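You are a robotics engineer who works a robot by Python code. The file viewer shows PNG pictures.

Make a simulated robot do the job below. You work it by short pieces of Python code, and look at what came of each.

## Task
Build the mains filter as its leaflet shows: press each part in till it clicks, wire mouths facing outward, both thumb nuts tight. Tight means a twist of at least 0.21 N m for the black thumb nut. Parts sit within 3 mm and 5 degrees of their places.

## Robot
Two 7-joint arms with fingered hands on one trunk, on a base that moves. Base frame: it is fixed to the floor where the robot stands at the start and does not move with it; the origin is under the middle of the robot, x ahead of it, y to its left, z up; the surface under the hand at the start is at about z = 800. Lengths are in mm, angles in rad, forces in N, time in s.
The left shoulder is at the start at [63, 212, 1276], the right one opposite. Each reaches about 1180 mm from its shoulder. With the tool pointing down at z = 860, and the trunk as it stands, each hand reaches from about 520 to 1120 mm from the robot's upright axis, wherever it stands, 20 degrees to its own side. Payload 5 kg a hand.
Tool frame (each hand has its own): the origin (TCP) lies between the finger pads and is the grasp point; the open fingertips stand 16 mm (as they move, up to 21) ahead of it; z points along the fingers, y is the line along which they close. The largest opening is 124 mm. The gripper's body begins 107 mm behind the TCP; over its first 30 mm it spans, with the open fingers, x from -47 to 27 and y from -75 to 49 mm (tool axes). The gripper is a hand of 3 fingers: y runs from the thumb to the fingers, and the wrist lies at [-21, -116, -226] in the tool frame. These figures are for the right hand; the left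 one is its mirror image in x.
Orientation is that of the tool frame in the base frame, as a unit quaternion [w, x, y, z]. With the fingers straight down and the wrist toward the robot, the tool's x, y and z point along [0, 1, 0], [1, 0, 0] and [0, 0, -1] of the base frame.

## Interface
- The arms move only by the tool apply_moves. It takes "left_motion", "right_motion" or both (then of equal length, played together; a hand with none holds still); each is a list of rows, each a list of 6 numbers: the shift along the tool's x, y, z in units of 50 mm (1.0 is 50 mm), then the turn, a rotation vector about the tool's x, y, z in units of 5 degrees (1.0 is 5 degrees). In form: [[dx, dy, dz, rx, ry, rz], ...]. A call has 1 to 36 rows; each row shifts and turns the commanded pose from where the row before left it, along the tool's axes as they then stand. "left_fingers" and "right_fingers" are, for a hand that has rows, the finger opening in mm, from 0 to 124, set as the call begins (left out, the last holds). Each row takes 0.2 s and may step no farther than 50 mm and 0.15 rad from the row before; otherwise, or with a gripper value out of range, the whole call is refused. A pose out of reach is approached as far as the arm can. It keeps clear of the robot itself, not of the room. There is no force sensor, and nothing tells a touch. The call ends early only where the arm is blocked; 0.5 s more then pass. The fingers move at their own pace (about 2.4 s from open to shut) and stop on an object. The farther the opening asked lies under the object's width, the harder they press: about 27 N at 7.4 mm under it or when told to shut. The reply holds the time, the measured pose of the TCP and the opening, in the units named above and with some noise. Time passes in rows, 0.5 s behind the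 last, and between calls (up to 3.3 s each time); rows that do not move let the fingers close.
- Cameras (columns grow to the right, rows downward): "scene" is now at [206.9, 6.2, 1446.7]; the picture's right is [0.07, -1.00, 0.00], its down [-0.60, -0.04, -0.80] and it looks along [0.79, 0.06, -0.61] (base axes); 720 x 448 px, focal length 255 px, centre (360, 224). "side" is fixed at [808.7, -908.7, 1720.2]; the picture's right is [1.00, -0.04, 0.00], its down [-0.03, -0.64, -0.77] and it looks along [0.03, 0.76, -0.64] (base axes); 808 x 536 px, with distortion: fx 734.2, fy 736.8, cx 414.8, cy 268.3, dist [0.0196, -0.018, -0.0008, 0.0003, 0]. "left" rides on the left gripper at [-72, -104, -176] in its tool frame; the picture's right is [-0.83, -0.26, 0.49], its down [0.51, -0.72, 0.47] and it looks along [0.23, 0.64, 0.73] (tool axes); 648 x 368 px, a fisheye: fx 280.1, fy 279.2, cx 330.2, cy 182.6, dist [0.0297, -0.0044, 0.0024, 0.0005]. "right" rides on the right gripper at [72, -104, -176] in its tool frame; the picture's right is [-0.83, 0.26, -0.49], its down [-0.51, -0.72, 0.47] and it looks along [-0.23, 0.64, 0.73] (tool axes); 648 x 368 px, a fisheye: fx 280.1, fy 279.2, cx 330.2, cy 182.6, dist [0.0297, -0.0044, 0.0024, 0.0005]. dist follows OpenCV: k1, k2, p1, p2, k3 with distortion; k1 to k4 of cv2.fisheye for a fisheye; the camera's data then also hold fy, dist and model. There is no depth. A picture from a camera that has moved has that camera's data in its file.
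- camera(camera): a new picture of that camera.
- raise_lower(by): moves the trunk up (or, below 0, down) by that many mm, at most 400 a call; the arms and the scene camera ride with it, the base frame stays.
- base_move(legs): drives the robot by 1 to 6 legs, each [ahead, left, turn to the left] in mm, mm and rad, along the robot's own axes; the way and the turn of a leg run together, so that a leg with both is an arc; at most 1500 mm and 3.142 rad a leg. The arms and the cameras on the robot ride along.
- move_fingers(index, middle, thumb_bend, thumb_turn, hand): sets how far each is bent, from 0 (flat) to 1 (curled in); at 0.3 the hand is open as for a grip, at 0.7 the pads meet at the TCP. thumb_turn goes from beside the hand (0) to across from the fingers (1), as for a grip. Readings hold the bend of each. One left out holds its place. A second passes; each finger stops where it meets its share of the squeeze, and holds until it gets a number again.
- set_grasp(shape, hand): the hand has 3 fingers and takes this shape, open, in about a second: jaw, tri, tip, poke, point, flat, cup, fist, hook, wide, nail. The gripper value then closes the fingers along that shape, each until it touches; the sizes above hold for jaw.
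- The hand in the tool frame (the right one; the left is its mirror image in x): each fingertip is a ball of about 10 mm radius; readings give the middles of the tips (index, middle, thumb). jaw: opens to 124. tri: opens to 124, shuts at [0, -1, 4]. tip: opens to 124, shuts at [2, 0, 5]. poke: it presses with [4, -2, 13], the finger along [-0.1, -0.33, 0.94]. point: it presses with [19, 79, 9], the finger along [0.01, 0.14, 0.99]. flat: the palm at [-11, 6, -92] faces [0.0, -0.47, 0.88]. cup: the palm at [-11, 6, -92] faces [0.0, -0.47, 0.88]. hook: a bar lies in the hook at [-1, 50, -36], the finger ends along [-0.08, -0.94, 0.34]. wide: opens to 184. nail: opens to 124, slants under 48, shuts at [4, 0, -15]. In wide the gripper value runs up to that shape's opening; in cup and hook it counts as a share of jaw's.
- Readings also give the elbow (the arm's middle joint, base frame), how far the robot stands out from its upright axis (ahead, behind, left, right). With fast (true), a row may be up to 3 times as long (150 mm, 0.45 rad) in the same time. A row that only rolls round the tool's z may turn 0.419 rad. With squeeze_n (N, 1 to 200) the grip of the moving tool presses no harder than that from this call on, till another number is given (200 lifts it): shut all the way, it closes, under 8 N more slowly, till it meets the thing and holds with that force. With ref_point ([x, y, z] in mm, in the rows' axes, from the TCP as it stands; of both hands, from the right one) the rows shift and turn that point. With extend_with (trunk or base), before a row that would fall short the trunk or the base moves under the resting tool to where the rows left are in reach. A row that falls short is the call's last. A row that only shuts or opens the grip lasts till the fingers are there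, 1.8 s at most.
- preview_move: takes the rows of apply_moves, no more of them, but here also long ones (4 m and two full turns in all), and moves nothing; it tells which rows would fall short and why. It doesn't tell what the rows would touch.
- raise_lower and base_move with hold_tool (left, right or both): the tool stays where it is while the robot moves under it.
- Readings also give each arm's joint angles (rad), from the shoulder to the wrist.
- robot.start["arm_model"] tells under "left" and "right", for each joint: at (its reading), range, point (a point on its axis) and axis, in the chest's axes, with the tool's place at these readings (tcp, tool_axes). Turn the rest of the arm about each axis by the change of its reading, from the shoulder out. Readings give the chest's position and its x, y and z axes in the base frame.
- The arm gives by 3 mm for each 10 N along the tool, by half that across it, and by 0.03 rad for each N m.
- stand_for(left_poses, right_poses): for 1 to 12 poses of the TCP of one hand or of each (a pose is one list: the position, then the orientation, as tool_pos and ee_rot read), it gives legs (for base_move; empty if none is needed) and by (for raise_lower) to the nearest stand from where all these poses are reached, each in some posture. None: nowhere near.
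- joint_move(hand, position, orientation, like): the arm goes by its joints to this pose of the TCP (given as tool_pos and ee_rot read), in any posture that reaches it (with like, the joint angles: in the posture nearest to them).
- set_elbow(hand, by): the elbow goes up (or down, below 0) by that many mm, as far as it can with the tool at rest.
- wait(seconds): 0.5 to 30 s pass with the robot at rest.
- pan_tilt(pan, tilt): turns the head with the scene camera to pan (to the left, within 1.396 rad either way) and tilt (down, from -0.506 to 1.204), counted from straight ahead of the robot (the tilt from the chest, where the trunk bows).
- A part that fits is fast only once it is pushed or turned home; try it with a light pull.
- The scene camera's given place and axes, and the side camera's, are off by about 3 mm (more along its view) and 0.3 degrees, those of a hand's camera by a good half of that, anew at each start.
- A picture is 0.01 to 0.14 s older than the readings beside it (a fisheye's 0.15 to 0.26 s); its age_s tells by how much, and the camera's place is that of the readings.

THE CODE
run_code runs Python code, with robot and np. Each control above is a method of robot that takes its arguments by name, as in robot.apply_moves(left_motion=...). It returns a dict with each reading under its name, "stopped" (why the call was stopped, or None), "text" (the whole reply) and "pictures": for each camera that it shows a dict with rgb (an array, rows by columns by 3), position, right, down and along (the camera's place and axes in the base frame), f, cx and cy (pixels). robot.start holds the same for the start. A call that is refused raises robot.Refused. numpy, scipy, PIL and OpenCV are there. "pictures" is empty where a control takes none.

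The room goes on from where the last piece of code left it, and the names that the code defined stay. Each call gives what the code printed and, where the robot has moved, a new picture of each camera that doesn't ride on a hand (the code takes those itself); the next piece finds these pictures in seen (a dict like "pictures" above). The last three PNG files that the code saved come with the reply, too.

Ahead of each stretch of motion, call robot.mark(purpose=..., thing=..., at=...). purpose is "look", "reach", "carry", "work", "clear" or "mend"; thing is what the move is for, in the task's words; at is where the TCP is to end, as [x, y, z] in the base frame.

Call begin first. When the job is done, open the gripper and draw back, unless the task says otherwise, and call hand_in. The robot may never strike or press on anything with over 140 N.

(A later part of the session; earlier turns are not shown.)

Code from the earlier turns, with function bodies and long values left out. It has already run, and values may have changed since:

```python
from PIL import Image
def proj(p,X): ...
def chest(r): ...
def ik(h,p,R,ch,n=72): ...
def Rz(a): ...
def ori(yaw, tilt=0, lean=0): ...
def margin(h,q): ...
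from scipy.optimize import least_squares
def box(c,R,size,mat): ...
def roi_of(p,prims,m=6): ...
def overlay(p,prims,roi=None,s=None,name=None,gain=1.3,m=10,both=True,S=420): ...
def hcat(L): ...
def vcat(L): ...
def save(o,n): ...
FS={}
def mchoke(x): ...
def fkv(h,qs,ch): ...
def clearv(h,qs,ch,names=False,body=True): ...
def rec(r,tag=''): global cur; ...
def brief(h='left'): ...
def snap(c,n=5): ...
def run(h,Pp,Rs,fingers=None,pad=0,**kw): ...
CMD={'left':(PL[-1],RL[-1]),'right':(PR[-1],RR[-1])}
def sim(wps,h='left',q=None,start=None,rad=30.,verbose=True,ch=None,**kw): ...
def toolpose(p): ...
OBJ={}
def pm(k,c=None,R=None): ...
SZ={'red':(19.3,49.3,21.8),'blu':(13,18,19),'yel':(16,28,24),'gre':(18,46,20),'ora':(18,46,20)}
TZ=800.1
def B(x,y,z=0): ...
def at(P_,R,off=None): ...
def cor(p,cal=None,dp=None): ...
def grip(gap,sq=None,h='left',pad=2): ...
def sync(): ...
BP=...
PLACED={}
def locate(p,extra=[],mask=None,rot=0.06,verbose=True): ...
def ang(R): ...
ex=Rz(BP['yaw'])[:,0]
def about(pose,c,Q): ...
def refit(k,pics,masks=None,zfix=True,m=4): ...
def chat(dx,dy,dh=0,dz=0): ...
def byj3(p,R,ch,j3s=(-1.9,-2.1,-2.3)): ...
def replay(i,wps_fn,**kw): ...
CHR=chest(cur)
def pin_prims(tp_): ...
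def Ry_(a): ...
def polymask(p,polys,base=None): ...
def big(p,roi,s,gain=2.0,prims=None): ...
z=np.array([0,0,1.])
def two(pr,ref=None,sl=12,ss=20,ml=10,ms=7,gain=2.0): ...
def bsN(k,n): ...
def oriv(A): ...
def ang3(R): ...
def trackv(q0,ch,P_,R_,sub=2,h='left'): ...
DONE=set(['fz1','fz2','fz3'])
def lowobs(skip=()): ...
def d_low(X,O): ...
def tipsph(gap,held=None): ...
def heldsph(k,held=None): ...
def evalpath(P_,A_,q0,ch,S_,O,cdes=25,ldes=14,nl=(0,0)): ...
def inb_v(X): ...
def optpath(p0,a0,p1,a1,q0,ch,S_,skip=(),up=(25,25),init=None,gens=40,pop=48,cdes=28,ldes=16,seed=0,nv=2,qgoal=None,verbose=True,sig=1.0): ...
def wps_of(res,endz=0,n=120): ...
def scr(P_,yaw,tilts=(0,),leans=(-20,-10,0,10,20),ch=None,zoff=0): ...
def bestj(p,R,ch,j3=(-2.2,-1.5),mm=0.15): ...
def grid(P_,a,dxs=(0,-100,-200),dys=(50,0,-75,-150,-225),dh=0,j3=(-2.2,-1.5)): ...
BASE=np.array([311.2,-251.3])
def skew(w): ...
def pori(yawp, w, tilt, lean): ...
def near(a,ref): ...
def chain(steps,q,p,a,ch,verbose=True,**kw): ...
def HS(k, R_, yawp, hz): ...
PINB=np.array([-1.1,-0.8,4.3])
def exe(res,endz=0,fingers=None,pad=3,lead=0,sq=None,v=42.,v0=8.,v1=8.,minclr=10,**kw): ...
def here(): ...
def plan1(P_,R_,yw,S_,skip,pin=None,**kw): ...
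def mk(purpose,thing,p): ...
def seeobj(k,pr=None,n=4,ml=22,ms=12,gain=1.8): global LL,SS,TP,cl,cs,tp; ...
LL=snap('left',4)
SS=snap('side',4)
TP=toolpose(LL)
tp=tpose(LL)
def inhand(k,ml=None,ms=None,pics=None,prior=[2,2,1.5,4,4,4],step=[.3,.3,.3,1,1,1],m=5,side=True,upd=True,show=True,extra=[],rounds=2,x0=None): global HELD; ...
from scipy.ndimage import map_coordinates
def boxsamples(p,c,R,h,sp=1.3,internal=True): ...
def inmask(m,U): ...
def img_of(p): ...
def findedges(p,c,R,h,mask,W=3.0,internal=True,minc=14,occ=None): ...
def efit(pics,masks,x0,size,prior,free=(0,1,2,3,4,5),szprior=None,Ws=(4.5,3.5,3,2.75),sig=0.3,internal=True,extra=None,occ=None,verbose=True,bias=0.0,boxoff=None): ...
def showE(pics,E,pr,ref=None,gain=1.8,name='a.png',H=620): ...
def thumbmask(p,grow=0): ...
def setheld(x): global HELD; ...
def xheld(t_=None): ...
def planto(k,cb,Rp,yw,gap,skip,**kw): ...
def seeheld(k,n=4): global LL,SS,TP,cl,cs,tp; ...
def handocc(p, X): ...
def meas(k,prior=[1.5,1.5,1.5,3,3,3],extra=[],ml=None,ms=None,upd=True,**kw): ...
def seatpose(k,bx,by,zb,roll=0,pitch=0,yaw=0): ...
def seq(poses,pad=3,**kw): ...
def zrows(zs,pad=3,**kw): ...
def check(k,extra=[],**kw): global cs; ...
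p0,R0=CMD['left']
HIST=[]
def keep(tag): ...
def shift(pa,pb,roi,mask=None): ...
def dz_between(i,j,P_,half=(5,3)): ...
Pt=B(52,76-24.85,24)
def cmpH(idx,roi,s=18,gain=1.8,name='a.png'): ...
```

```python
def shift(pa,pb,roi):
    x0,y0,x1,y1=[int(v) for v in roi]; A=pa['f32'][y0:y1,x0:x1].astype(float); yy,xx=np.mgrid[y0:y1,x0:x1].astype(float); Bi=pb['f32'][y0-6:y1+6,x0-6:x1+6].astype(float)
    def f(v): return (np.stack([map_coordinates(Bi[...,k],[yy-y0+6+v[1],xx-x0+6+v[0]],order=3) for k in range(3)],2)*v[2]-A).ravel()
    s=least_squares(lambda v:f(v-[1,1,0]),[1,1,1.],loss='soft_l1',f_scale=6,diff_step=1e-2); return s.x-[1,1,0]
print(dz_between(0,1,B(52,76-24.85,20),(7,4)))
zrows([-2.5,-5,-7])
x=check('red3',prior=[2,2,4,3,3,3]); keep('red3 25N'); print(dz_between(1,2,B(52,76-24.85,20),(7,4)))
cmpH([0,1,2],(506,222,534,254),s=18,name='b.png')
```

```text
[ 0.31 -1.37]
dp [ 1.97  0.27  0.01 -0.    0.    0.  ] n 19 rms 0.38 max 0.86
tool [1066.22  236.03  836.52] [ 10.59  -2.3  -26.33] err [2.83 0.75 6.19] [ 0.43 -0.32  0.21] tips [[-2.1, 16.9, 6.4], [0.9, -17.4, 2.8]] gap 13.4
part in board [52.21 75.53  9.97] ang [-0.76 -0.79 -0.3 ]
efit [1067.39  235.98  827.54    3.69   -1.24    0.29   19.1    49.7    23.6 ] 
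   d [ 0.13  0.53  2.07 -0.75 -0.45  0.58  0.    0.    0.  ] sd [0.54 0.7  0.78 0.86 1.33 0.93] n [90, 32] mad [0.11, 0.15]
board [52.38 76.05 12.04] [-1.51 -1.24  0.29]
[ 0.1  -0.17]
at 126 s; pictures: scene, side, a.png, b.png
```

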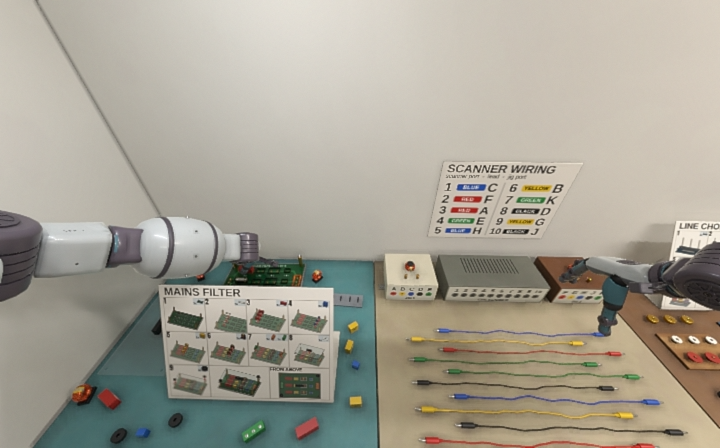

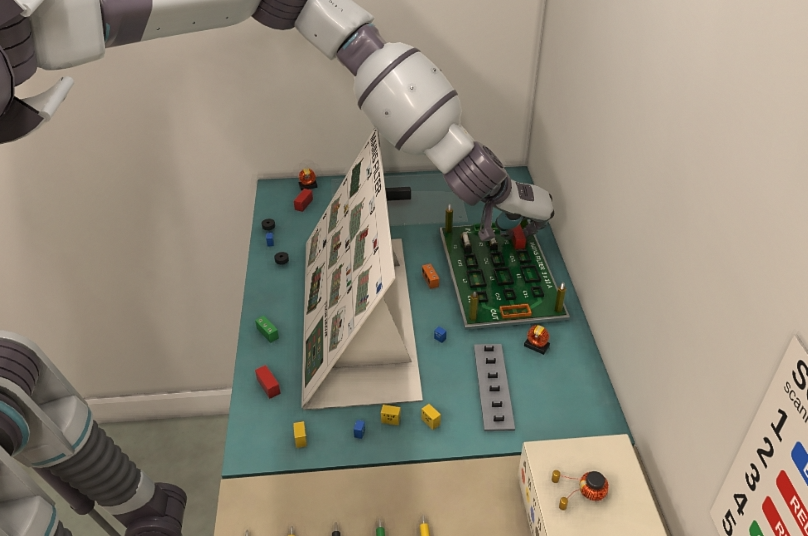

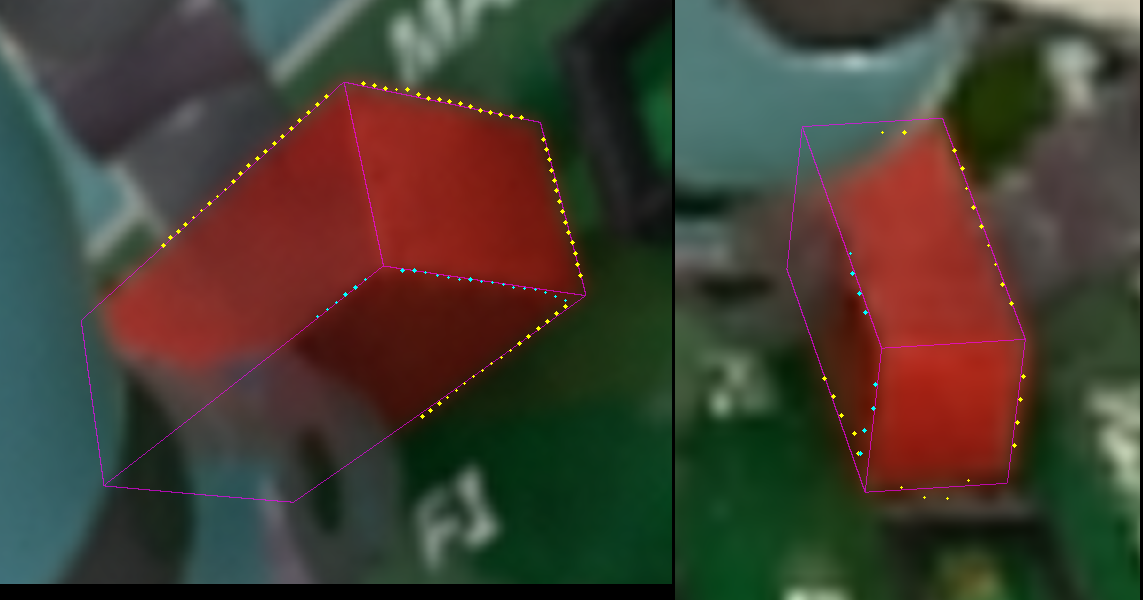

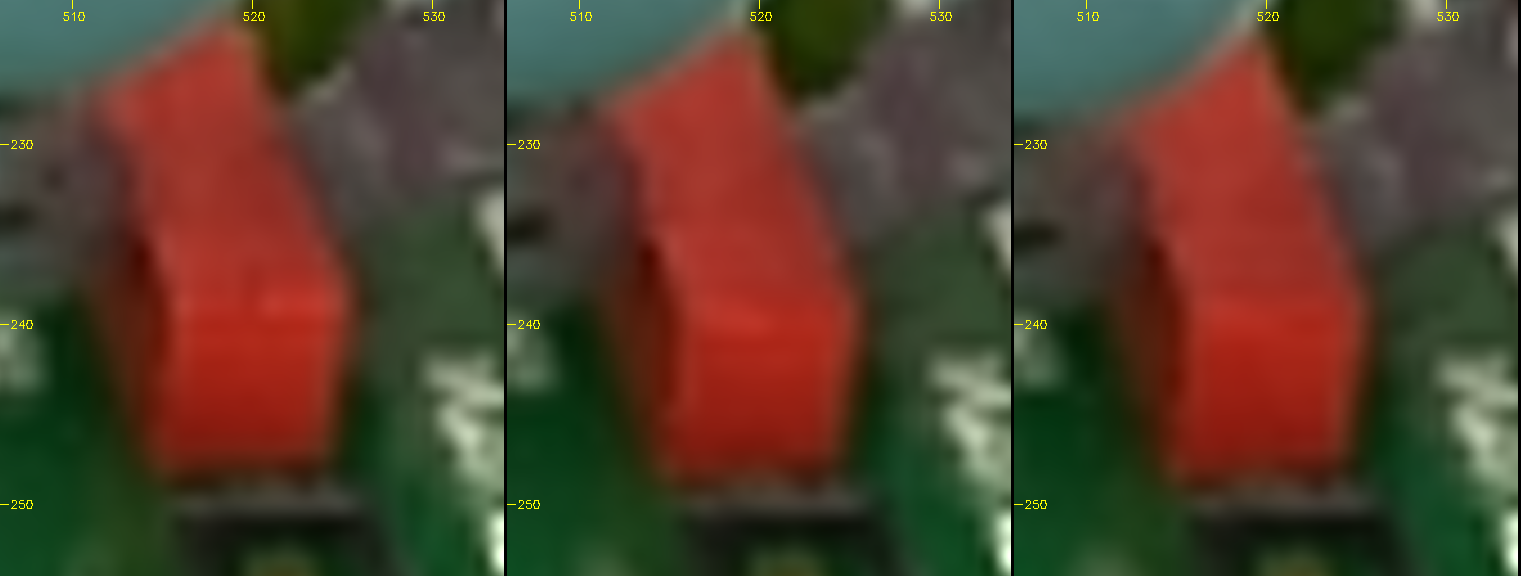

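```python
zrows([3,6.5,9,10.3,10.8])
x=check('red3',prior=[2,2,4,3,3,3]); keep('red3 pull'); print(dz_between(2,3,B(52,76-24.85,20),(7,4)))
```

```text
dp [0.97 0.41 0.82 0.   0.01 0.04] n 19 rms 0.34 max 0.83
tool [1066.    236.6   838.23] [ 10.33  -1.94 -26.16] err [ 2.61  1.32 -2.89] [0.17 0.04 0.38] tips [[-2.1, 16.9, 6.4], [-0.4, -16.3, 3.7]] gap 13.4
part in board [51.97 76.08 11.68] ang [-1.03 -1.    0.04]
efit [1067.17  235.86  827.8     4.12   -1.     -0.11   19.1    49.7    23.6 ] 
   d [ 0.19 -0.11  0.62 -0.06  0.   -0.15  0.    0.    0.  ] sd [0.53 0.68 0.77 0.78 1.2  0.93] n [96, 31] mad [0.14, 0.14]
board [52.15 75.95 12.3 ] [-1.09 -1.   -0.11]
[-0.1   0.34]
at 128 s; pictures: scene, side, a.png
```

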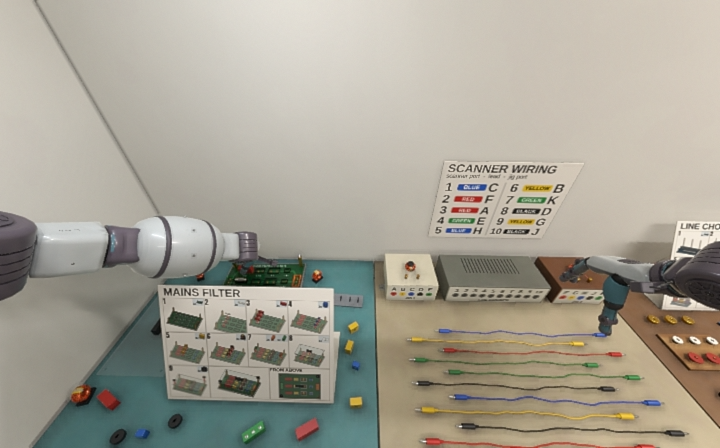

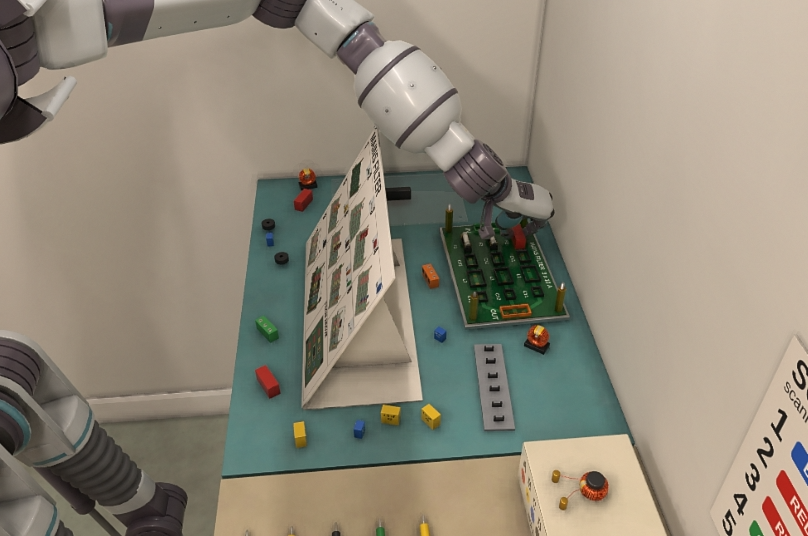

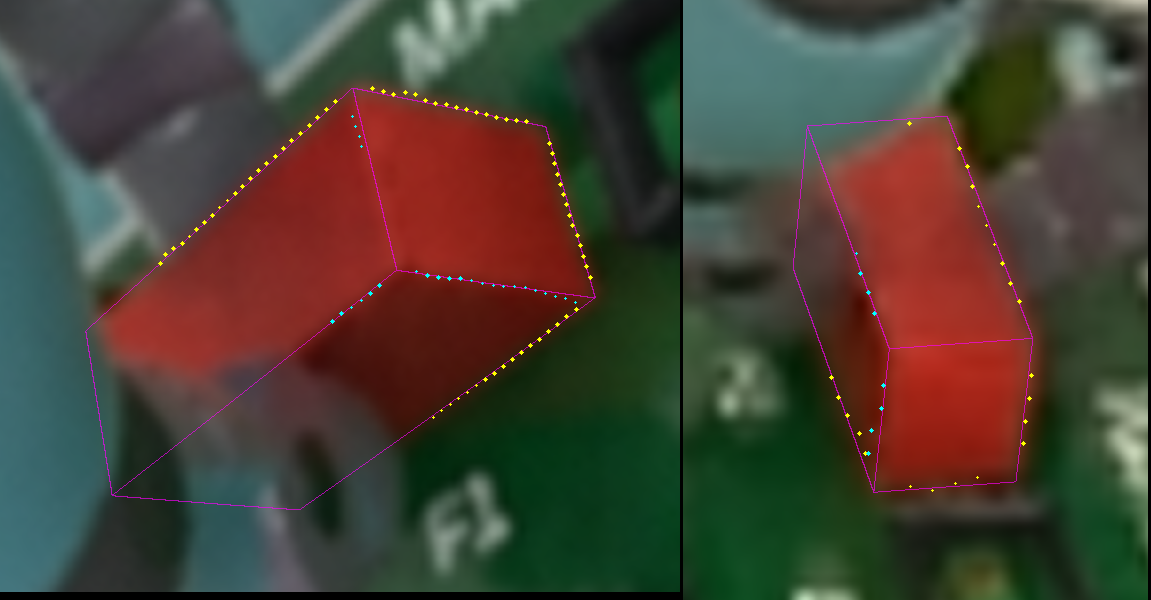

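```python
zrows([0.5,1.0])
x=check('red3',prior=[2,2,4,3,3,3]); keep('red3 pull2'); print(dz_between(3,4,B(52,76-24.85,20),(7,4)))
```

```text
dp [ 1.01  0.45  0.82 -0.    0.02  0.03] n 19 rms 0.35 max 0.83
tool [1065.93  236.57  838.25] [ 10.3   -1.9  -26.15] err [ 2.54  1.29 -3.88] [0.14 0.08 0.38] tips [[-2.1, 16.9, 6.4], [-0.4, -16.3, 3.7]] gap 13.4
part in board [51.89 76.05 11.7 ] ang [-1.05 -1.01  0.08]
efit [1067.19  235.87  827.83    4.15   -0.66   -0.06   19.1    49.7    23.6 ] 
   d [ 0.29 -0.07  0.63 -0.    0.35 -0.14  0.    0.    0.  ] sd [0.53 0.69 0.78 0.79 1.23 0.92] n [95, 31] mad [0.12, 0.14]
board [52.17 75.96 12.33] [-1.06 -0.66 -0.06]
[ 0.02 -0.01]
at 129 s; pictures: scene, side, a.png
```

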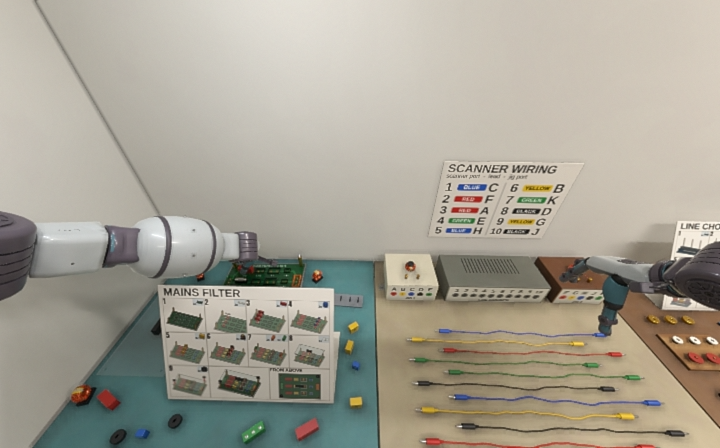

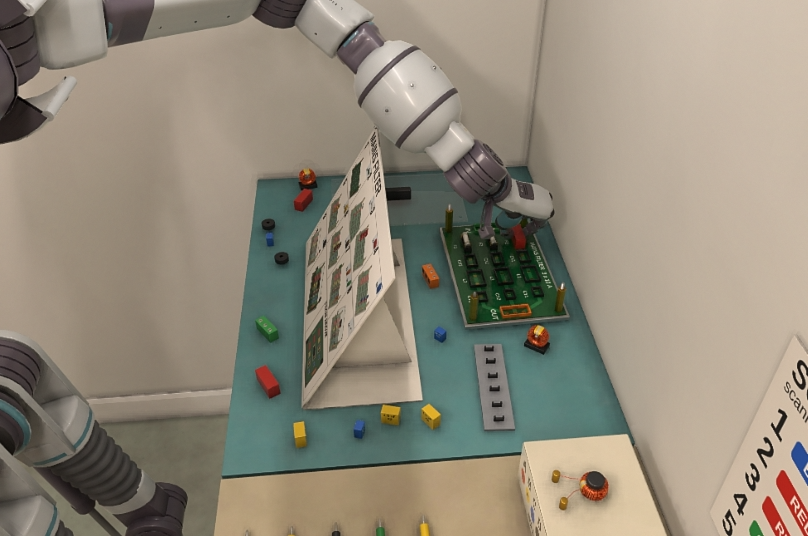

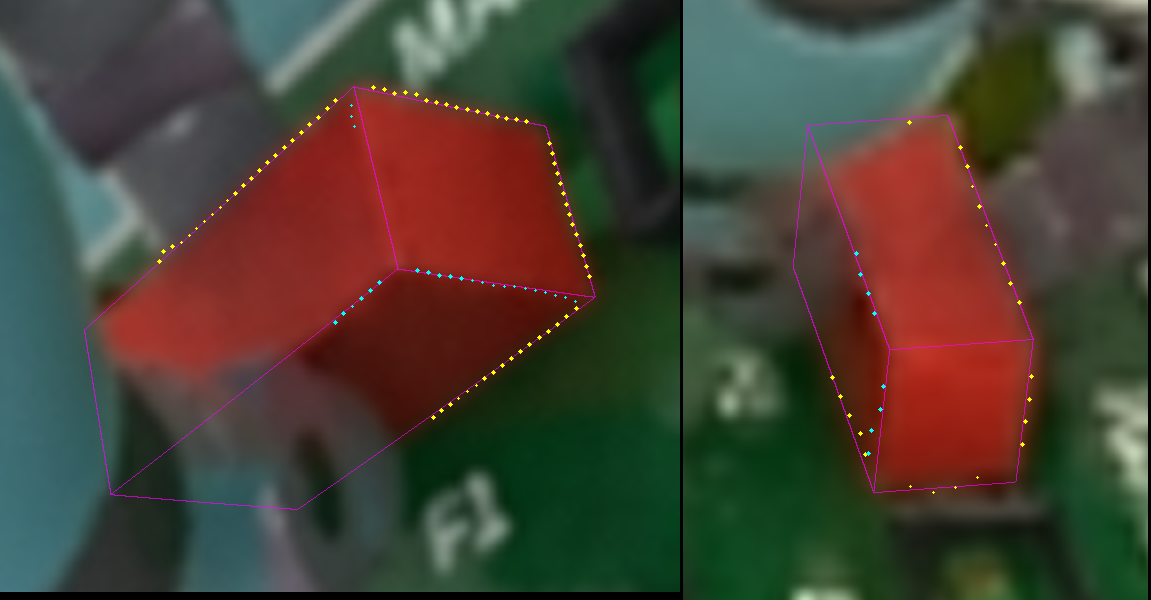

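```python
PLACED['F1']=[box(B(52,76,11.8),Rz(BP['yaw']),SZ['red'],'red')]; DONE.add('red3')
def nat(p,R,ch,ez=1310,mm=0.1):
    qs=ik('left',p,R,ch,180)
    if not len(qs): return None
    qs=qs[(margin('left',qs)>mm)&(qs[:,5]<-0.15)&(qs[:,3]>0.5)&(qs[:,2]>-2.25)&(qs[:,2]<0.3)]
    if not len(qs): return None
    _,_,pts,_=fkv('left',qs,ch); E=pts[:,3]; S_=pts[:,1]; W=pts[:,5]
    side=np.cross(W-S_,E-S_)[:,2]>0; qs=qs[side]; E=E[side]
    if not len(qs): return None
    i=np.abs(E[:,2]-ez).argmin()
    if abs(E[i,2]-ez)>45: return None
    c,nm=clearv('left',qs[i:i+1],ch,True); return c[0],nm[0],qs[i]
def row(P_,yaw,chs,opts=((0,-12),(0,0),(0,12))):
    o=[]
    for ch_ in chs:
        rr=[nat(*at(P_,ori(yaw,t,l),PINB),ch_) for t,l in opts]
        o.append(' '.join('  -' if r is None else '%3.0f'%r[0] for r in rr)+' %-14s'%(rr[1][1] if rr[1] else '')+('J4 %.1f J7 %4.1f'%(rr[1][2][3],rr[1][2][6]) if rr[1] else ' '*14))
    return '%6.0f: '%yaw+' | '.join(o)
chs=[chat(0,0),chat(0,-85)]
OBJ['ch1']=dict(c=np.array([1060,-42,TZ]),yaw=60); OBJ['ch2']=dict(c=np.array([1050,350,TZ]),yaw=-55); OBJ['ch3']=dict(c=np.array([634,473,TZ]),yaw=-77)
for k in('red1','red2','blue1','blue2','blue3','yel1','yel2','yel3','ch1','ch2','ch3','orange','green'):
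    o=OBJ[k]; print(k)
    for d in(-270,-180,-90,0,90,180):
        y_=o['yaw']+d
        if -185<y_<170: print('   ','W' if d%180==0 else 'L',row(np.r_[o['c'][:2],TZ+(27 if k[:2]=='ch' else 19)],y_+3,chs))
for nm,y_ in(('F',76),('CX',23.9),('L',-28),('CY',-79)):
    for x_ in(52,0,-52):
        print(nm,x_)
        for yw in(-172,-82,8,98): print('    ',row(B(x_,y_,27 if nm=='L' else 19),yw,chs))
for nm,y_ in(('IN',124),('OUT',-124)):
    print(nm)
    for yw in(-172,-82,8,98): print('    ',row(B(0,y_,19),yw,chs))
```

```text
L    170:  19  20  14 bulge/leaflet J4 1.6 J7 -2.3 |  13  11   7 bulge/leaflet J4 1.7 J7 -2.3
yel3
    W   -139:  23  42  61 bulge/leaflet J4 1.5 J7 -1.8 |  14  33  52 bulge/leaflet J4 1.5 J7 -1.9
    L    -49: -23 -37 -26 wrist/leaflet J4 1.9 J7  1.0 | -25 -34 -28 wrist/leaflet J4 1.9 J7  0.8
    W     41:  -6  -3   0 bulge/leaflet J4 1.9 J7  2.5 |  -4   4   0 bulge/leaflet J4 2.0 J7  2.5
    L    131:   -  28  21 bulge/leaflet J4 1.5 J7 -2.8 |   -  26  21 bulge/leaflet J4 1.6 J7 -2.8
ch1
    W   -117:  21 -19   - wrist/Bwall   J4 0.8 J7 -2.1 |  19 -22   - wrist/Bwall   J4 0.8 J7 -2.2
    L    -27:  22  31  37 bulge/leaflet J4 1.5 J7  0.7 |  16  24  30 bulge/leaflet J4 1.5 J7  0.4
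    W     63:  38  56  29 bulge/leaflet J4 1.5 J7  2.3 |  38  48  16 bulge/leaflet J4 1.5 J7  2.3
    L    153:   -   -   -                              |   -   -   -                             
ch2
    L   -142:   -   -   -                              |   -   -   -                             
    W    -52:  24   8   - wrist/Lwall   J4 0.7 J7 -1.6 |   -   -   -                             
    L     38:  27  27  38 bulge/leaflet J4 1.3 J7  1.5 |  22  14  18 bulge/leaflet J4 1.2 J7  1.3
    W    128:   - -49 -17 cam/Bwall     J4 0.7 J7  2.4 |   -   - -17                             
ch3
    L   -164:   -   - -48                              | -121   -   -                             
    W    -74: -132 -145 -158 wrist/Lwall   J4 1.4 J7 -2.1 |   - -144 -154 wrist/Lwall   J4 1.0 J7 -2.2
    L     16:   -   -   -                              |   3   -   -                             
    W    106: -27   -   -                              | -27   -   -                             
orange
    W   -161:  31  40  50 bulge/leaflet J4 1.3 J7 -2.5 |  24  38  42 bulge/leaflet J4 1.2 J7 -2.7
    L    -71: -26  -9   2 neck/leaflet  J4 1.6 J7 -1.4 | -26 -13  -7 neck/leaflet  J4 1.5 J7 -1.6
    W     19: -41 -36 -28 wrist/leaflet J4 2.0 J7  1.7 | -41 -35 -28 wrist/leaflet J4 1.9 J7  1.6
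    L    109:  19  -4   - bulge/leaflet J4 1.7 J7  2.9 |  10  -6   - bulge/leaflet J4 1.7 J7  2.8
green
    W   -140:  13  24  -7 wrist/leaflet J4 2.2 J7 -1.7 |  55  27  -4 wrist/leaflet J4 2.1 J7 -1.9
    L    -50:   - -12 -12 elbow/Lwall   J4 2.4 J7  0.7 |  46  40  34 pip/leaflet   J4 2.3 J7 -0.3
    W     40:   -   -   -                              |   -   -   -                             
    L    130:  -7  27   - cam/leaflet   J4 2.3 J7 -2.4 |  -7  27  59 cam/leaflet   J4 2.3 J7 -2.6
F 52
       -172:   -   -   -                              |   -   -   -                             
        -82:  53  14   - wrist/Bwall   J4 0.6 J7 -1.9 |   -   -   -                             
          8:  20  15  21 bulge/leaflet J4 1.4 J7  1.1 |  15  12   9 bulge/leaflet J4 1.3 J7  0.8
         98: -58 -22  17 cam/Bwall     J4 1.2 J7  2.4 | -58 -22  17 cam/Bwall     J4 1.1 J7  2.2
F 0
       -172:   -   - -34                              |   -   -   -                             
        -82:  54  67  19 wrist/Bwall   J4 0.9 J7 -1.9 |  35  44   - bulge/leaflet J4 0.7 J7 -2.0
          8:   4   7  16 bulge/leaflet J4 1.6 J7  1.2 |   2   5   7 bulge/leaflet J4 1.4 J7  0.9
         98:  -6  30  22 cam/Bwall     J4 1.4 J7  2.4 |  -6  30  16 cam/Bwall     J4 1.3 J7  2.3
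F -52
       -172:   -  22  14 wrist/Bwall   J4 0.9 J7 -2.9 |   -   -  18                             
        -82:  46  54  66 bulge/leaflet J4 1.2 J7 -1.8 |  27  38  39 bulge/leaflet J4 0.9 J7 -2.0
          8:  -9 -13 -12 wrist/leaflet J4 1.7 J7  1.2 | -11 -11  -9 wrist/leaflet J4 1.6 J7  1.0
         98:  46  23  -0 bulge/leaflet J4 1.5 J7  2.5 |  42  18  -5 bulge/leaflet J4 1.4 J7  2.4
CX 52
       -172:   -   -   -                              |   -   -   -                             
        -82:  51  14   - wrist/Bwall   J4 0.8 J7 -1.9 |  45   -   -                             
          8:  21  19   9 bulge/leaflet J4 1.5 J7  1.2 |  18  15   7 bulge/leaflet J4 1.3 J7  1.0
         98: -60 -24  15 cam/Bwall     J4 1.2 J7  2.4 | -60 -24  15 cam/Bwall     J4 1.1 J7  2.3
CX 0
       -172:   -   - -38                              |   -   -   -                             
        -82:  38  63  19 bulge/leaflet J4 1.0 J7 -1.8 |  28  49   - bulge/leaflet J4 0.8 J7 -1.9
          8:   4   4  -0 bulge/leaflet J4 1.6 J7  1.3 |   4   3  -1 bulge/leaflet J4 1.5 J7  1.1
         98:  -8  28  26 cam/Bwall     J4 1.4 J7  2.5 |  -8  28  20 cam/Bwall     J4 1.3 J7  2.4
CX -52
       -172:   -  18  11 wrist/Bwall   J4 1.0 J7 -2.8 |   -   -  14                             
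        -82:  22  35  58 bulge/leaflet J4 1.2 J7 -1.7 |   9  27  43 bulge/leaflet J4 1.1 J7 -1.9
          8:  -8 -12 -19 wrist/leaflet J4 1.7 J7  1.4 |  -9 -11 -18 neck/leaflet  J4 1.6 J7  1.1
         98:  44  30   6 bulge/leaflet J4 1.5 J7  2.6 |  44  21  -1 bulge/leaflet J4 1.5 J7  2.5
L 52
       -172:   -   -   -                              |   -   -   -                             
        -82:  49  14   - wrist/Bwall   J4 0.9 J7 -1.8 |  49  11   - wrist/Bwall   J4 0.7 J7 -1.9
          8:  19  20  17 pip/Bwall     J4 1.5 J7  1.3 |  19  20  13 pip/Bwall     J4 1.4 J7  1.1
         98: -62 -26  13 cam/Bwall     J4 1.2 J7  2.5 | -62 -26  13 cam/Bwall     J4 1.1 J7  2.4
L 0
       -172:   - -34 -42 wrist/Bwall   J4 0.8 J7 -2.9 |   -   - -39                             
        -82:  35  61  18 bulge/leaflet J4 1.1 J7 -1.7 |  30  60  16 bulge/leaflet J4 1.0 J7 -1.9
          8:  12   7   3 bulge/leaflet J4 1.7 J7  1.4 |   7   8   1 bulge/leaflet J4 1.6 J7  1.2
         98: -10  26  36 cam/Bwall     J4 1.4 J7  2.6 | -10  26  30 cam/Bwall     J4 1.3 J7  2.5
L -52
       -172:  22  15   8 wrist/Bwall   J4 1.0 J7 -2.7 |   -  18  10 wrist/Bwall   J4 0.9 J7 -2.9
        -82:  12  34  56 bulge/leaflet J4 1.3 J7 -1.6 |   9  29  54 bulge/leaflet J4 1.2 J7 -1.7
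          8:  -8 -13 -13 wrist/leaflet J4 1.8 J7  1.4 |  -8 -11 -13 wrist/leaflet J4 1.7 J7  1.2
         98:  42  37  15 bulge/leaflet J4 1.6 J7  2.7 |  42  31   7 bulge/leaflet J4 1.5 J7  2.5
CY 52
       -172:   -   -   -                              |   -   -   -                             
        -82:  47  13   - wrist/Bwall   J4 0.9 J7 -1.7 |  47  11   - wrist/Bwall   J4 0.8 J7 -1.8
          8:  17  18  18 pip/Bwall     J4 1.5 J7  1.4 |  17  18  10 pip/Bwall     J4 1.4 J7  1.2
         98: -64 -28  11 cam/Bwall     J4 1.2 J7  2.5 | -64 -28  11 cam/Bwall     J4 1.1 J7  2.4
CY 0
       -172:   - -37 -44 wrist/Bwall   J4 0.8 J7 -2.8 |   -   - -42                             
        -82:  37  63  18 bulge/leaflet J4 1.2 J7 -1.6 |  31  59  15 bulge/leaflet J4 1.0 J7 -1.8
          8:  11   5  -1 bulge/leaflet J4 1.7 J7  1.5 |   4   4  -4 bulge/leaflet J4 1.6 J7  1.3
         98: -12  24  42 cam/Bwall     J4 1.4 J7  2.6 | -12  24  32 cam/Bwall     J4 1.3 J7  2.5
CY -52
       -172:  20  12   5 wrist/Bwall   J4 1.0 J7 -2.7 |   -  15   7 wrist/Bwall   J4 1.0 J7 -2.8
        -82:   9  32  55 bulge/leaflet J4 1.4 J7 -1.5 |   7  29  54 bulge/leaflet J4 1.2 J7 -1.7
          8:  -5  -9 -15 wrist/leaflet J4 1.8 J7  1.6 |  -4  -8 -18 neck/leaflet  J4 1.7 J7  1.4
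         98:  40  43   0 bulge/leaflet J4 1.5 J7  2.7 |  40  33   7 bulge/leaflet J4 1.5 J7  2.6
IN
       -172:   -   -   -                              |   -   -   -                             
        -82:  48  61   - bulge/Lwall   J4 0.8 J7 -2.0 |  47   -   -                             
          8:   6  21  38 neck/leaflet  J4 1.5 J7  1.0 |   4  13  26 neck/leaflet  J4 1.4 J7  0.7
         98:  -4  31  18 cam/Bwall     J4 1.3 J7  2.4 |  -4  31  13 cam/Bwall     J4 1.2 J7  2.3
OUT
       -172: -34 -40 -47 wrist/Bwall   J4 0.8 J7 -2.8 |   - -38 -45 wrist/Bwall   J4 0.7 J7 -2.9
        -82:  41  68  17 wrist/Bwall   J4 1.2 J7 -1.6 |  35  60  15 bulge/leaflet J4 1.1 J7 -1.7
          8:  17  10  -0 bulge/leaflet J4 1.7 J7  1.6 |  10   4  -1 bulge/leaflet J4 1.6 J7  1.4
         98: -14  22  46 cam/Bwall     J4 1.3 J7  2.7 | -14  22  36 cam/Bwall     J4 1.3 J7  2.6
at 129 s; pictures: none, as the robot has not moved
```

```python
chs=[chat(0,0),chat(0,-85),chat(0,-160)]
for k in('red1','red2','blue1','blue2','blue3','yel1','yel2'):
    o=OBJ[k]; print(k)
    for d in(-270,-180,-90,0,90,180):
        y_=o['yaw']+d
        if -185<y_<170: print('W' if d%180==0 else 'L',row(np.r_[o['c'][:2],TZ+19],y_+3,chs))
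print('ch3')
for tl,ln in((0,-15),(0,-25),(10,-20),(20,-20),(0,-35)):
    print(tl,ln,row(np.r_[634,473,TZ+27],16,chs,opts=((tl,ln),(tl,ln))))
for tl,ln in((10,0),(20,0),(-10,0)):
    print(tl,ln,row(np.r_[634,473,TZ+27],106,chs,opts=((tl,ln),(tl,ln))))
```

```text
red1
W   -146:  30   8 -17 wrist/leaflet J4 2.1 J7 -1.5 |  33  11 -15 wrist/leaflet J4 2.1 J7 -1.7 |  37  14 -13 wrist/leaflet J4 2.1 J7 -1.9
L    -56:   -  36  29 pip/leaflet   J4 2.4 J7  0.9 |   -  36  29 pip/leaflet   J4 2.4 J7  0.7 |  42  36  29 pip/leaflet   J4 2.3 J7 -0.1
W     34:   -   -   -                              |   -   -   -                              |   -   -   -                             
L    124: -11  25   - cam/leaflet   J4 2.2 J7 -2.3 | -11  25   - cam/leaflet   J4 2.2 J7 -2.5 | -11  25   - cam/leaflet   J4 2.3 J7 -2.6
red2
L   -109: -84 -71 -57 bulge/Lwall   J4 1.5 J7 -2.3 | -75 -60 -44 wrist/Lwall   J4 1.2 J7 -2.4 | -73 -57 -41 wrist/Lwall   J4 1.0 J7 -2.7
W    -19:   -   -   -                              |   -   -   -                              |   -   -   -                             
L     71: -17   -   -                              |   -   -   -                              |  20  45   - pip/Lwall     J4 1.8 J7  1.9
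W    161:   -   -  -8                              |  18   -   -                              |  18  23   - wrist/leaflet J4 1.4 J7  2.8
blue1
W   -130:  14  31  34 pip/leaflet   J4 1.4 J7 -2.0 |   8  30  34 bulge/leaflet J4 1.4 J7 -2.1 |   5  24  34 bulge/leaflet J4 1.3 J7 -2.2
L    -40: -40 -41 -25 wrist/leaflet J4 1.9 J7  0.6 | -41 -42 -29 wrist/leaflet J4 1.8 J7  0.2 | -41 -38 -30 wrist/leaflet J4 1.7 J7 -0.3
W     50: -35 -32 -32 wrist/leaflet J4 2.0 J7  2.4 | -34 -33 -31 wrist/leaflet J4 2.0 J7  2.3 | -32 -34 -30 wrist/leaflet J4 1.9 J7  2.2
L    140:   -  41  23 bulge/leaflet J4 1.5 J7 -2.9 |   -   -  12                              |   -   -   3                             
blue2
L   -102: -27 -28 -26 flange/leafletJ4 2.0 J7 -0.8 | -27 -30 -25 wrist/leaflet J4 2.0 J7 -1.1 | -27 -33 -29 wrist/leaflet J4 1.9 J7 -1.3
W    -12:   -  -1 -22 palm/leaflet  J4 2.2 J7  1.9 |  23  -1 -22 palm/leaflet  J4 2.3 J7  1.8 |  23  -1 -22 palm/leaflet  J4 2.3 J7  1.7
L     78:   -   -  -1                              |   -   -   -                              |  19   -   -                             
W    168:   2   2  -2 bulge/leaflet J4 1.7 J7 -2.2 |  -2  -4  -3 bulge/leaflet J4 1.8 J7 -2.3 |  -5  -7  -4 bulge/leaflet J4 1.8 J7 -2.3
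blue3
W   -169: -15 -11  -4 elbow/Lwall   J4 2.0 J7 -2.5 |   -  37  19 wrist/leaflet J4 1.8 J7 -2.7 |   -  42  24 wrist/leaflet J4 1.7 J7 -2.9
L    -79:   -   - -26                              |   -  30   - bulge/Lwall   J4 1.7 J7 -2.0 |   -   -  49                             
W     11:   -   -   -                              |   -   -   -                              |   -   -   -                             
L    101:  -9 -13 -13 elbow/Lwall   J4 2.3 J7  2.8 |  24  64   - cam/leaflet   J4 2.2 J7  2.5 |  24   -   -                             
yel1
W   -168: -38 -10 -15 neck/leaflet  J4 1.9 J7 -1.8 | -37  -5 -11 neck/leaflet  J4 2.0 J7 -1.9 | -36  -3  -5 cam/leaflet   J4 2.0 J7 -2.0
L    -78:   -  26  -1 palm/leaflet  J4 2.2 J7  0.6 |  52  26  -1 palm/leaflet  J4 2.2 J7  0.2 |  52  26  -1 palm/leaflet  J4 2.2 J7 -0.3
W     12:   -   -   -                              |   -   -   -                              |   -   -   -                             
L    102:  16  23  29 pip/leaflet   J4 2.0 J7 -2.6 |  16  23   - pip/leaflet   J4 2.1 J7 -2.7 |   -  23   - pip/leaflet   J4 2.2 J7 -2.7
yel2
W   -100: -27 -29 -19 wrist/leaflet J4 1.8 J7 -1.0 | -29 -24 -19 wrist/leaflet J4 1.8 J7 -1.2 | -33 -22 -19 neck/leaflet  J4 1.8 J7 -1.4
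L    -10:  -9 -30 -21 palm/leaflet  J4 2.2 J7  1.9 |  -9 -30 -21 palm/leaflet  J4 2.2 J7  1.7 |  -9 -30 -21 palm/leaflet  J4 2.2 J7  1.7
W     80: -15   -   -                              |  -2   -   -                              |   0   -   -                             
L    170:  19  20  14 bulge/leaflet J4 1.6 J7 -2.3 |  13  11   7 bulge/leaflet J4 1.7 J7 -2.3 |   6   4   2 bulge/leaflet J4 1.7 J7 -2.4
ch3
0 -15     16:   -   -                              |   -   -                              |   5   5 pip/Lwall     J4 1.5 J7  0.7
0 -25     16:   -   -                              |   -   -                              |   -   -                             
10 -20     16: -24 -24 fore/Lwall    J4 1.9 J7  0.9 |   7   7 pip/Lwall     J4 1.7 J7  0.7 |   -   -                             
20 -20     16: -29 -29 fore/Lwall    J4 1.9 J7  0.6 |   6   6 pip/Lwall     J4 1.7 J7  0.4 |   6   6 pip/Lwall     J4 1.5 J7  0.2
0 -35     16:   -   -                              |   -   -                              |   -   -                             
10 0    106: -32 -32 pip/Lwall     J4 1.9 J7  2.3 | -32 -32 pip/Lwall     J4 1.7 J7  2.1 | -32 -32 pip/Lwall     J4 1.5 J7  2.0
20 0    106: -39 -39 knuckle/Lwall J4 1.8 J7  2.1 | -39 -39 knuckle/Lwall J4 1.6 J7  1.9 | -39 -39 knuckle/Lwall J4 1.4 J7  1.7
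-10 0    106: -18 -18 pip/Lwall     J4 1.9 J7  2.5 | -18 -18 pip/Lwall     J4 1.8 J7  2.3 | -18 -18 pip/Lwall     J4 1.6 J7  2.2
at 129 s; pictures: none, as the robot has not moved
```

```python
PINL=np.array([-0.7,-0.8,5.3])
def stp(nm,k,P_,yawp,w,tilt,lean,yw,gap,held=None,skip=()):
    R_=pori(yawp,w,tilt,lean); return (nm,np.array(P_,float),R_,yw,tipsph(gap,HS(k,R_,held,20) if held is not None else None),(k,)+tuple(skip))
q0,p0,a0,ch=here()
qs,_,_=sim([(p0+[0,0,60],CMD['left'][1])]); qu=qs[-1]
by=BP['yaw']
for dy in(-85,-120):
    print('dy',dy); ch_=chat(0,dy); o2=OBJ['red2']; o1=OBJ['red1']
    steps=[stp('red2','red2',np.r_[o2['c'][:2],TZ+22],o2['yaw']+90,50,-1,0,70,62),
           stp('F2','red2',B(0,76,22),by+90,50,-1,0,97,48,by,('F2',)),
           stp('red1','red1',np.r_[o1['c'][:2],TZ+22],o1['yaw']-90,50,-1,0,-58,62,None,('F2',)),
           stp('F3','red1',B(-52,76,22),by-90,50,-1,0,-83,48,by,('F3',))]
    rs=chain(steps,qu,p0+[0,dy,60],a0,ch_,gens=35)
```

```text
rows 4 minclr 22 bulge/leaflet @0 [1063.  235.  855.] | end clr 28 pip/Bwall | margin 0.50 @0 | dq 0.03 err 0.0 | qend [ 1.69  0.94 -2.06  1.57  0.59 -1.05  1.17]
dy -85
red2       cost 736 len 595 zmax 947 | clr min 26 end 44 low 4 | margin 0.31 J6max -0.96 | qend [ 1.63  1.79 -2.25  1.94  0.41 -0.96  2.02]
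F2         cost 621 len 522 zmax 924 | clr min 27 end 32 low 7 | margin 0.31 J6max -0.96 | qend [ 1.6   0.87 -2.06  1.28  1.08 -1.38  2.31]
red1       cost 1611 len 837 zmax 1131 | clr min 26 end 31 low 33 | margin 0.10 J6max -0.39 | qend [ 1.32  1.38 -2.12  2.37  0.35 -0.4   0.54]
F3         cost 1266 len 801 zmax 1118 | clr min 23 end 32 low 13 | margin 0.10 J6max -0.36 | qend [ 1.48  1.01 -1.93  0.92  2.56 -1.16 -1.94]
dy -120
red2       cost 759 len 615 zmax 943 | clr min 27 end 44 low 4 | margin 0.31 J6max -0.90 | qend [ 1.65  1.8  -2.25  1.87  0.44 -0.9   1.95]
F2         cost 621 len 520 zmax 933 | clr min 27 end 32 low 8 | margin 0.31 J6max -0.90 | qend [ 1.6   0.89 -2.05  1.23  1.08 -1.35  2.26]
red1       cost 1552 len 865 zmax 1132 | clr min 25 end 31 low 33 | margin 0.13 J6max -0.32 | qend [ 1.42  1.45 -2.22  2.34  0.49 -0.32  0.38]
F3         cost 1152 len 792 zmax 1119 | clr min 24 end 24 low 13 | margin 0.13 J6max -0.32 | qend [ 1.46  0.98 -1.94  0.8   2.6  -1.24 -2.01]
at 129 s; pictures: none, as the robot has not moved
```

```python
p0,R0=CMD['left']; mk('clear','red fuse cover',p0+[0,0,62])
zrows([-1.2,0,8,25,45,58,62],pad=0,fingers=30)
o=OBJ['red2']; mk('reach','red fuse cover',np.r_[o['c'][:2],TZ+27])
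def basestep(dx,dy):
    global BASE,CHR,LL,TP
    r=rec(robot.base_move(legs=[[dx,dy,0]]),'base'); print(r['stopped'],r['robot x, y, heading'],r['stands out'])
    LL=snap('left',4); TP=toolpose(LL); print(TP[0],ang3(TP[1]),'cmd was',CMD['left'][0]+[dx,dy,0],ang3(CMD['left'][1])); sync(); CHR=chest(cur); BASE=CHR[0][:2]+[3.4,0.4]; brief()
basestep(0,-90)
R1=pori(o['yaw']+90,50,-1,0); G=np.r_[o['c'][:2],TZ+22]
res=plan1(G,R1,70,tipsph(62),('red2',),pin=PINL,up=(1,30),gens=45)
print(res['Y'][::3].round(0)); print(res['cl'].round(0))
```

```text
None [313.1, -336.4, 0.004] [814.0, 260.0, 673.0, 768.0]
[1064.6   146.85  901.85] [ 10.48  -1.85 -26.19] cmd was [1063.39  145.28  904.13] [ 10.16  -1.98 -26.54]
t 132.4 stop None | left [1064.4, 149.0, 900.7] gap 32.4 q [ 1.68  0.94 -2.05  1.56  0.6  -1.05  1.17] E [631.1, 243.6, 1331.0] clr 31 pip/Bwall chest [309.1, -336.5, 1372.6]
cost 715 len 570 zmax 938 | clr min 25 end 44 low 8 | margin 0.32 J6max -0.96 | qend [ 1.62  1.79 -2.24  1.94  0.41 -0.96  2.01]
[[1065.  147.  902.   10.   -2.  -26.]
 [1059.  152.  908.   12.   -2.  -26.]
 [1036.  174.  910.   17.   -1.  -22.]
 [1002.  208.  911.   24.    0.  -17.]
 [ 965.  245.  915.   32.    3.  -12.]
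 [ 930.  278.  924.   39.    5.   -7.]
 [ 895.  308.  934.   45.    7.   -2.]
 [ 851.  334.  938.   51.    8.    1.]
 [ 795.  358.  930.   56.    7.    3.]
 [ 727.  378.  909.   62.    5.    2.]
 [ 666.  393.  884.   66.    1.    1.]
 [ 631.  401.  864.   69.   -1.    0.]]
[62. 63. 66. 68. 69. 64. 59. 56. 55. 57. 60. 51. 43. 39. 36. 35. 38. 46. 56. 68. 81. 80. 75. 72. 68. 63. 60. 66. 75. 62. 43. 27. 16.  8.  4. -6.]
at 132 s; pictures: scene, side
```

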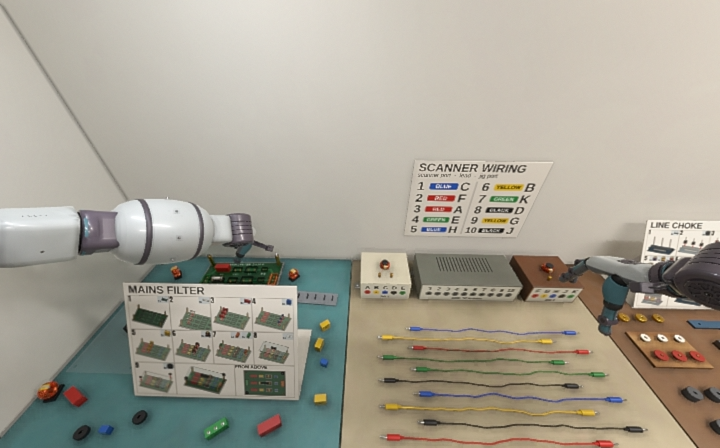

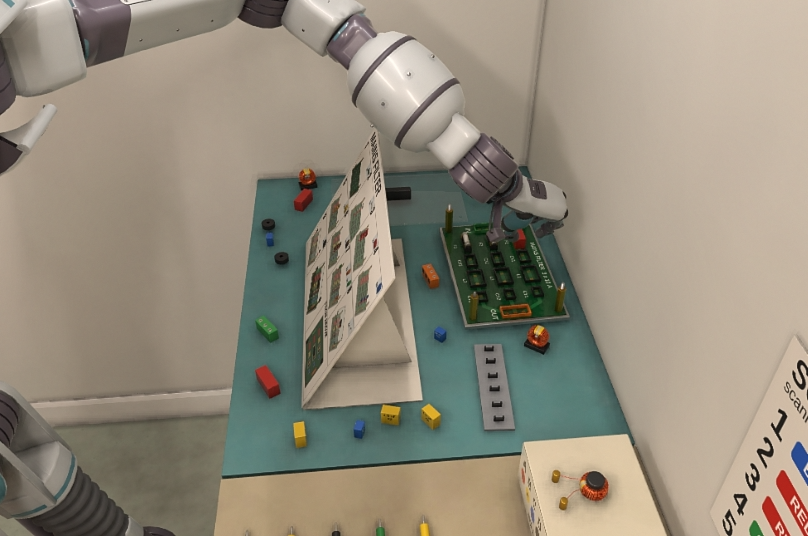

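```python
SS=snap('side',8); cs=cor(SS); print({k:v for k,v in FS.items() if k[:2]=='ch'})
ims=[]
for k in('ch1','ch2','ch3'):
    o_=OBJ[k]; x0=np.r_[o_['c'][:2],TZ,o_['yaw'],24,38,7,17.5,19,24]
    ims.append(overlay(cs,mchoke(x0),roi=roi_of(cs,mchoke(x0),10),S=300,gain=1.6))
save(vcat(ims),'a.png')
```

```text
{'ch1': array([1050.86,  -45.56,  812.  ,   58.39,   28.44,   38.77,    5.86,   16.78,   19.73,   27.59]), 'ch2': array([1041.03,  342.13,  812.  ,  -55.56,   23.88,   37.06,    8.52,   17.31,   19.33,   24.22]), 'ch3': array([627.27, 463.99, 812.  , -76.8 ,  25.02,  40.14,   5.7 ,  16.5 ,  18.41,  23.8 ])}
at 132 s; pictures: a.png
```

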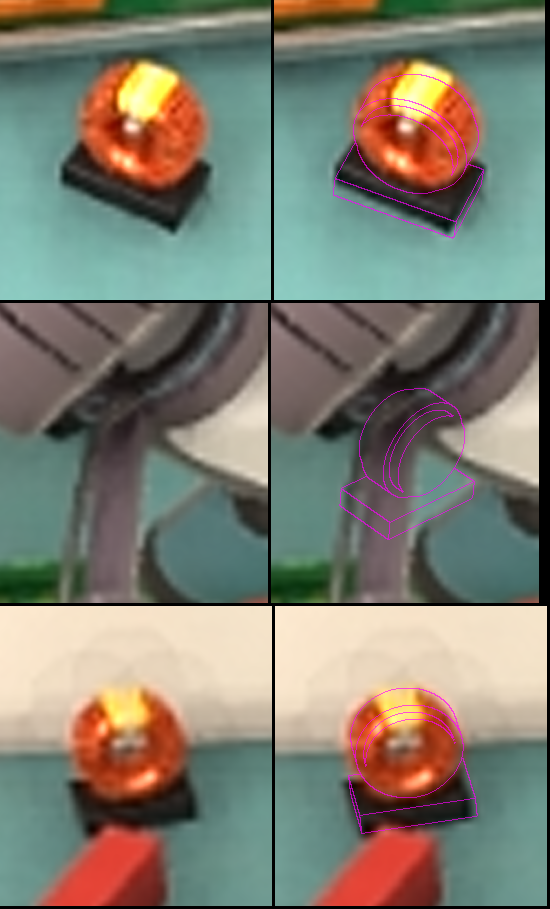

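```python
exe(res,endz=30,fingers=57); YAW=70
seeobj('red2',pr=pm('red2')+mchoke(np.r_[634,475,TZ,-77,24,38,7,17.5,19,25]))
Image.fromarray(LL['rgb']).resize((1296,736),Image.LANCZOS).save('c.png')
```

```text
rows 16 minclr 25 cam/leaflet margin 0.40 dq 0.09 pred [ 1.62  1.85 -2.17  1.99  0.45 -1.    1.93]
t 136.3 stop None | left [627.7, 402.6, 859.0] gap 55.5 q [ 1.61  1.85 -2.15  1.99  0.45 -0.98  1.93] E [220.3, 340.9, 1359.9] clr 46 pip/Lwall chest [310.4, -339.0, 1370.5]
tool [627.52 401.18 861.21] [68.88 -0.9   0.27] err [-0.62 -0.4   2.  ] tips [[0.7, 38.0, 5.1], [0.0, -39.3, 3.2]] gap 55.5
at 136 s; pictures: scene, side, a.png, b.png, c.png
```

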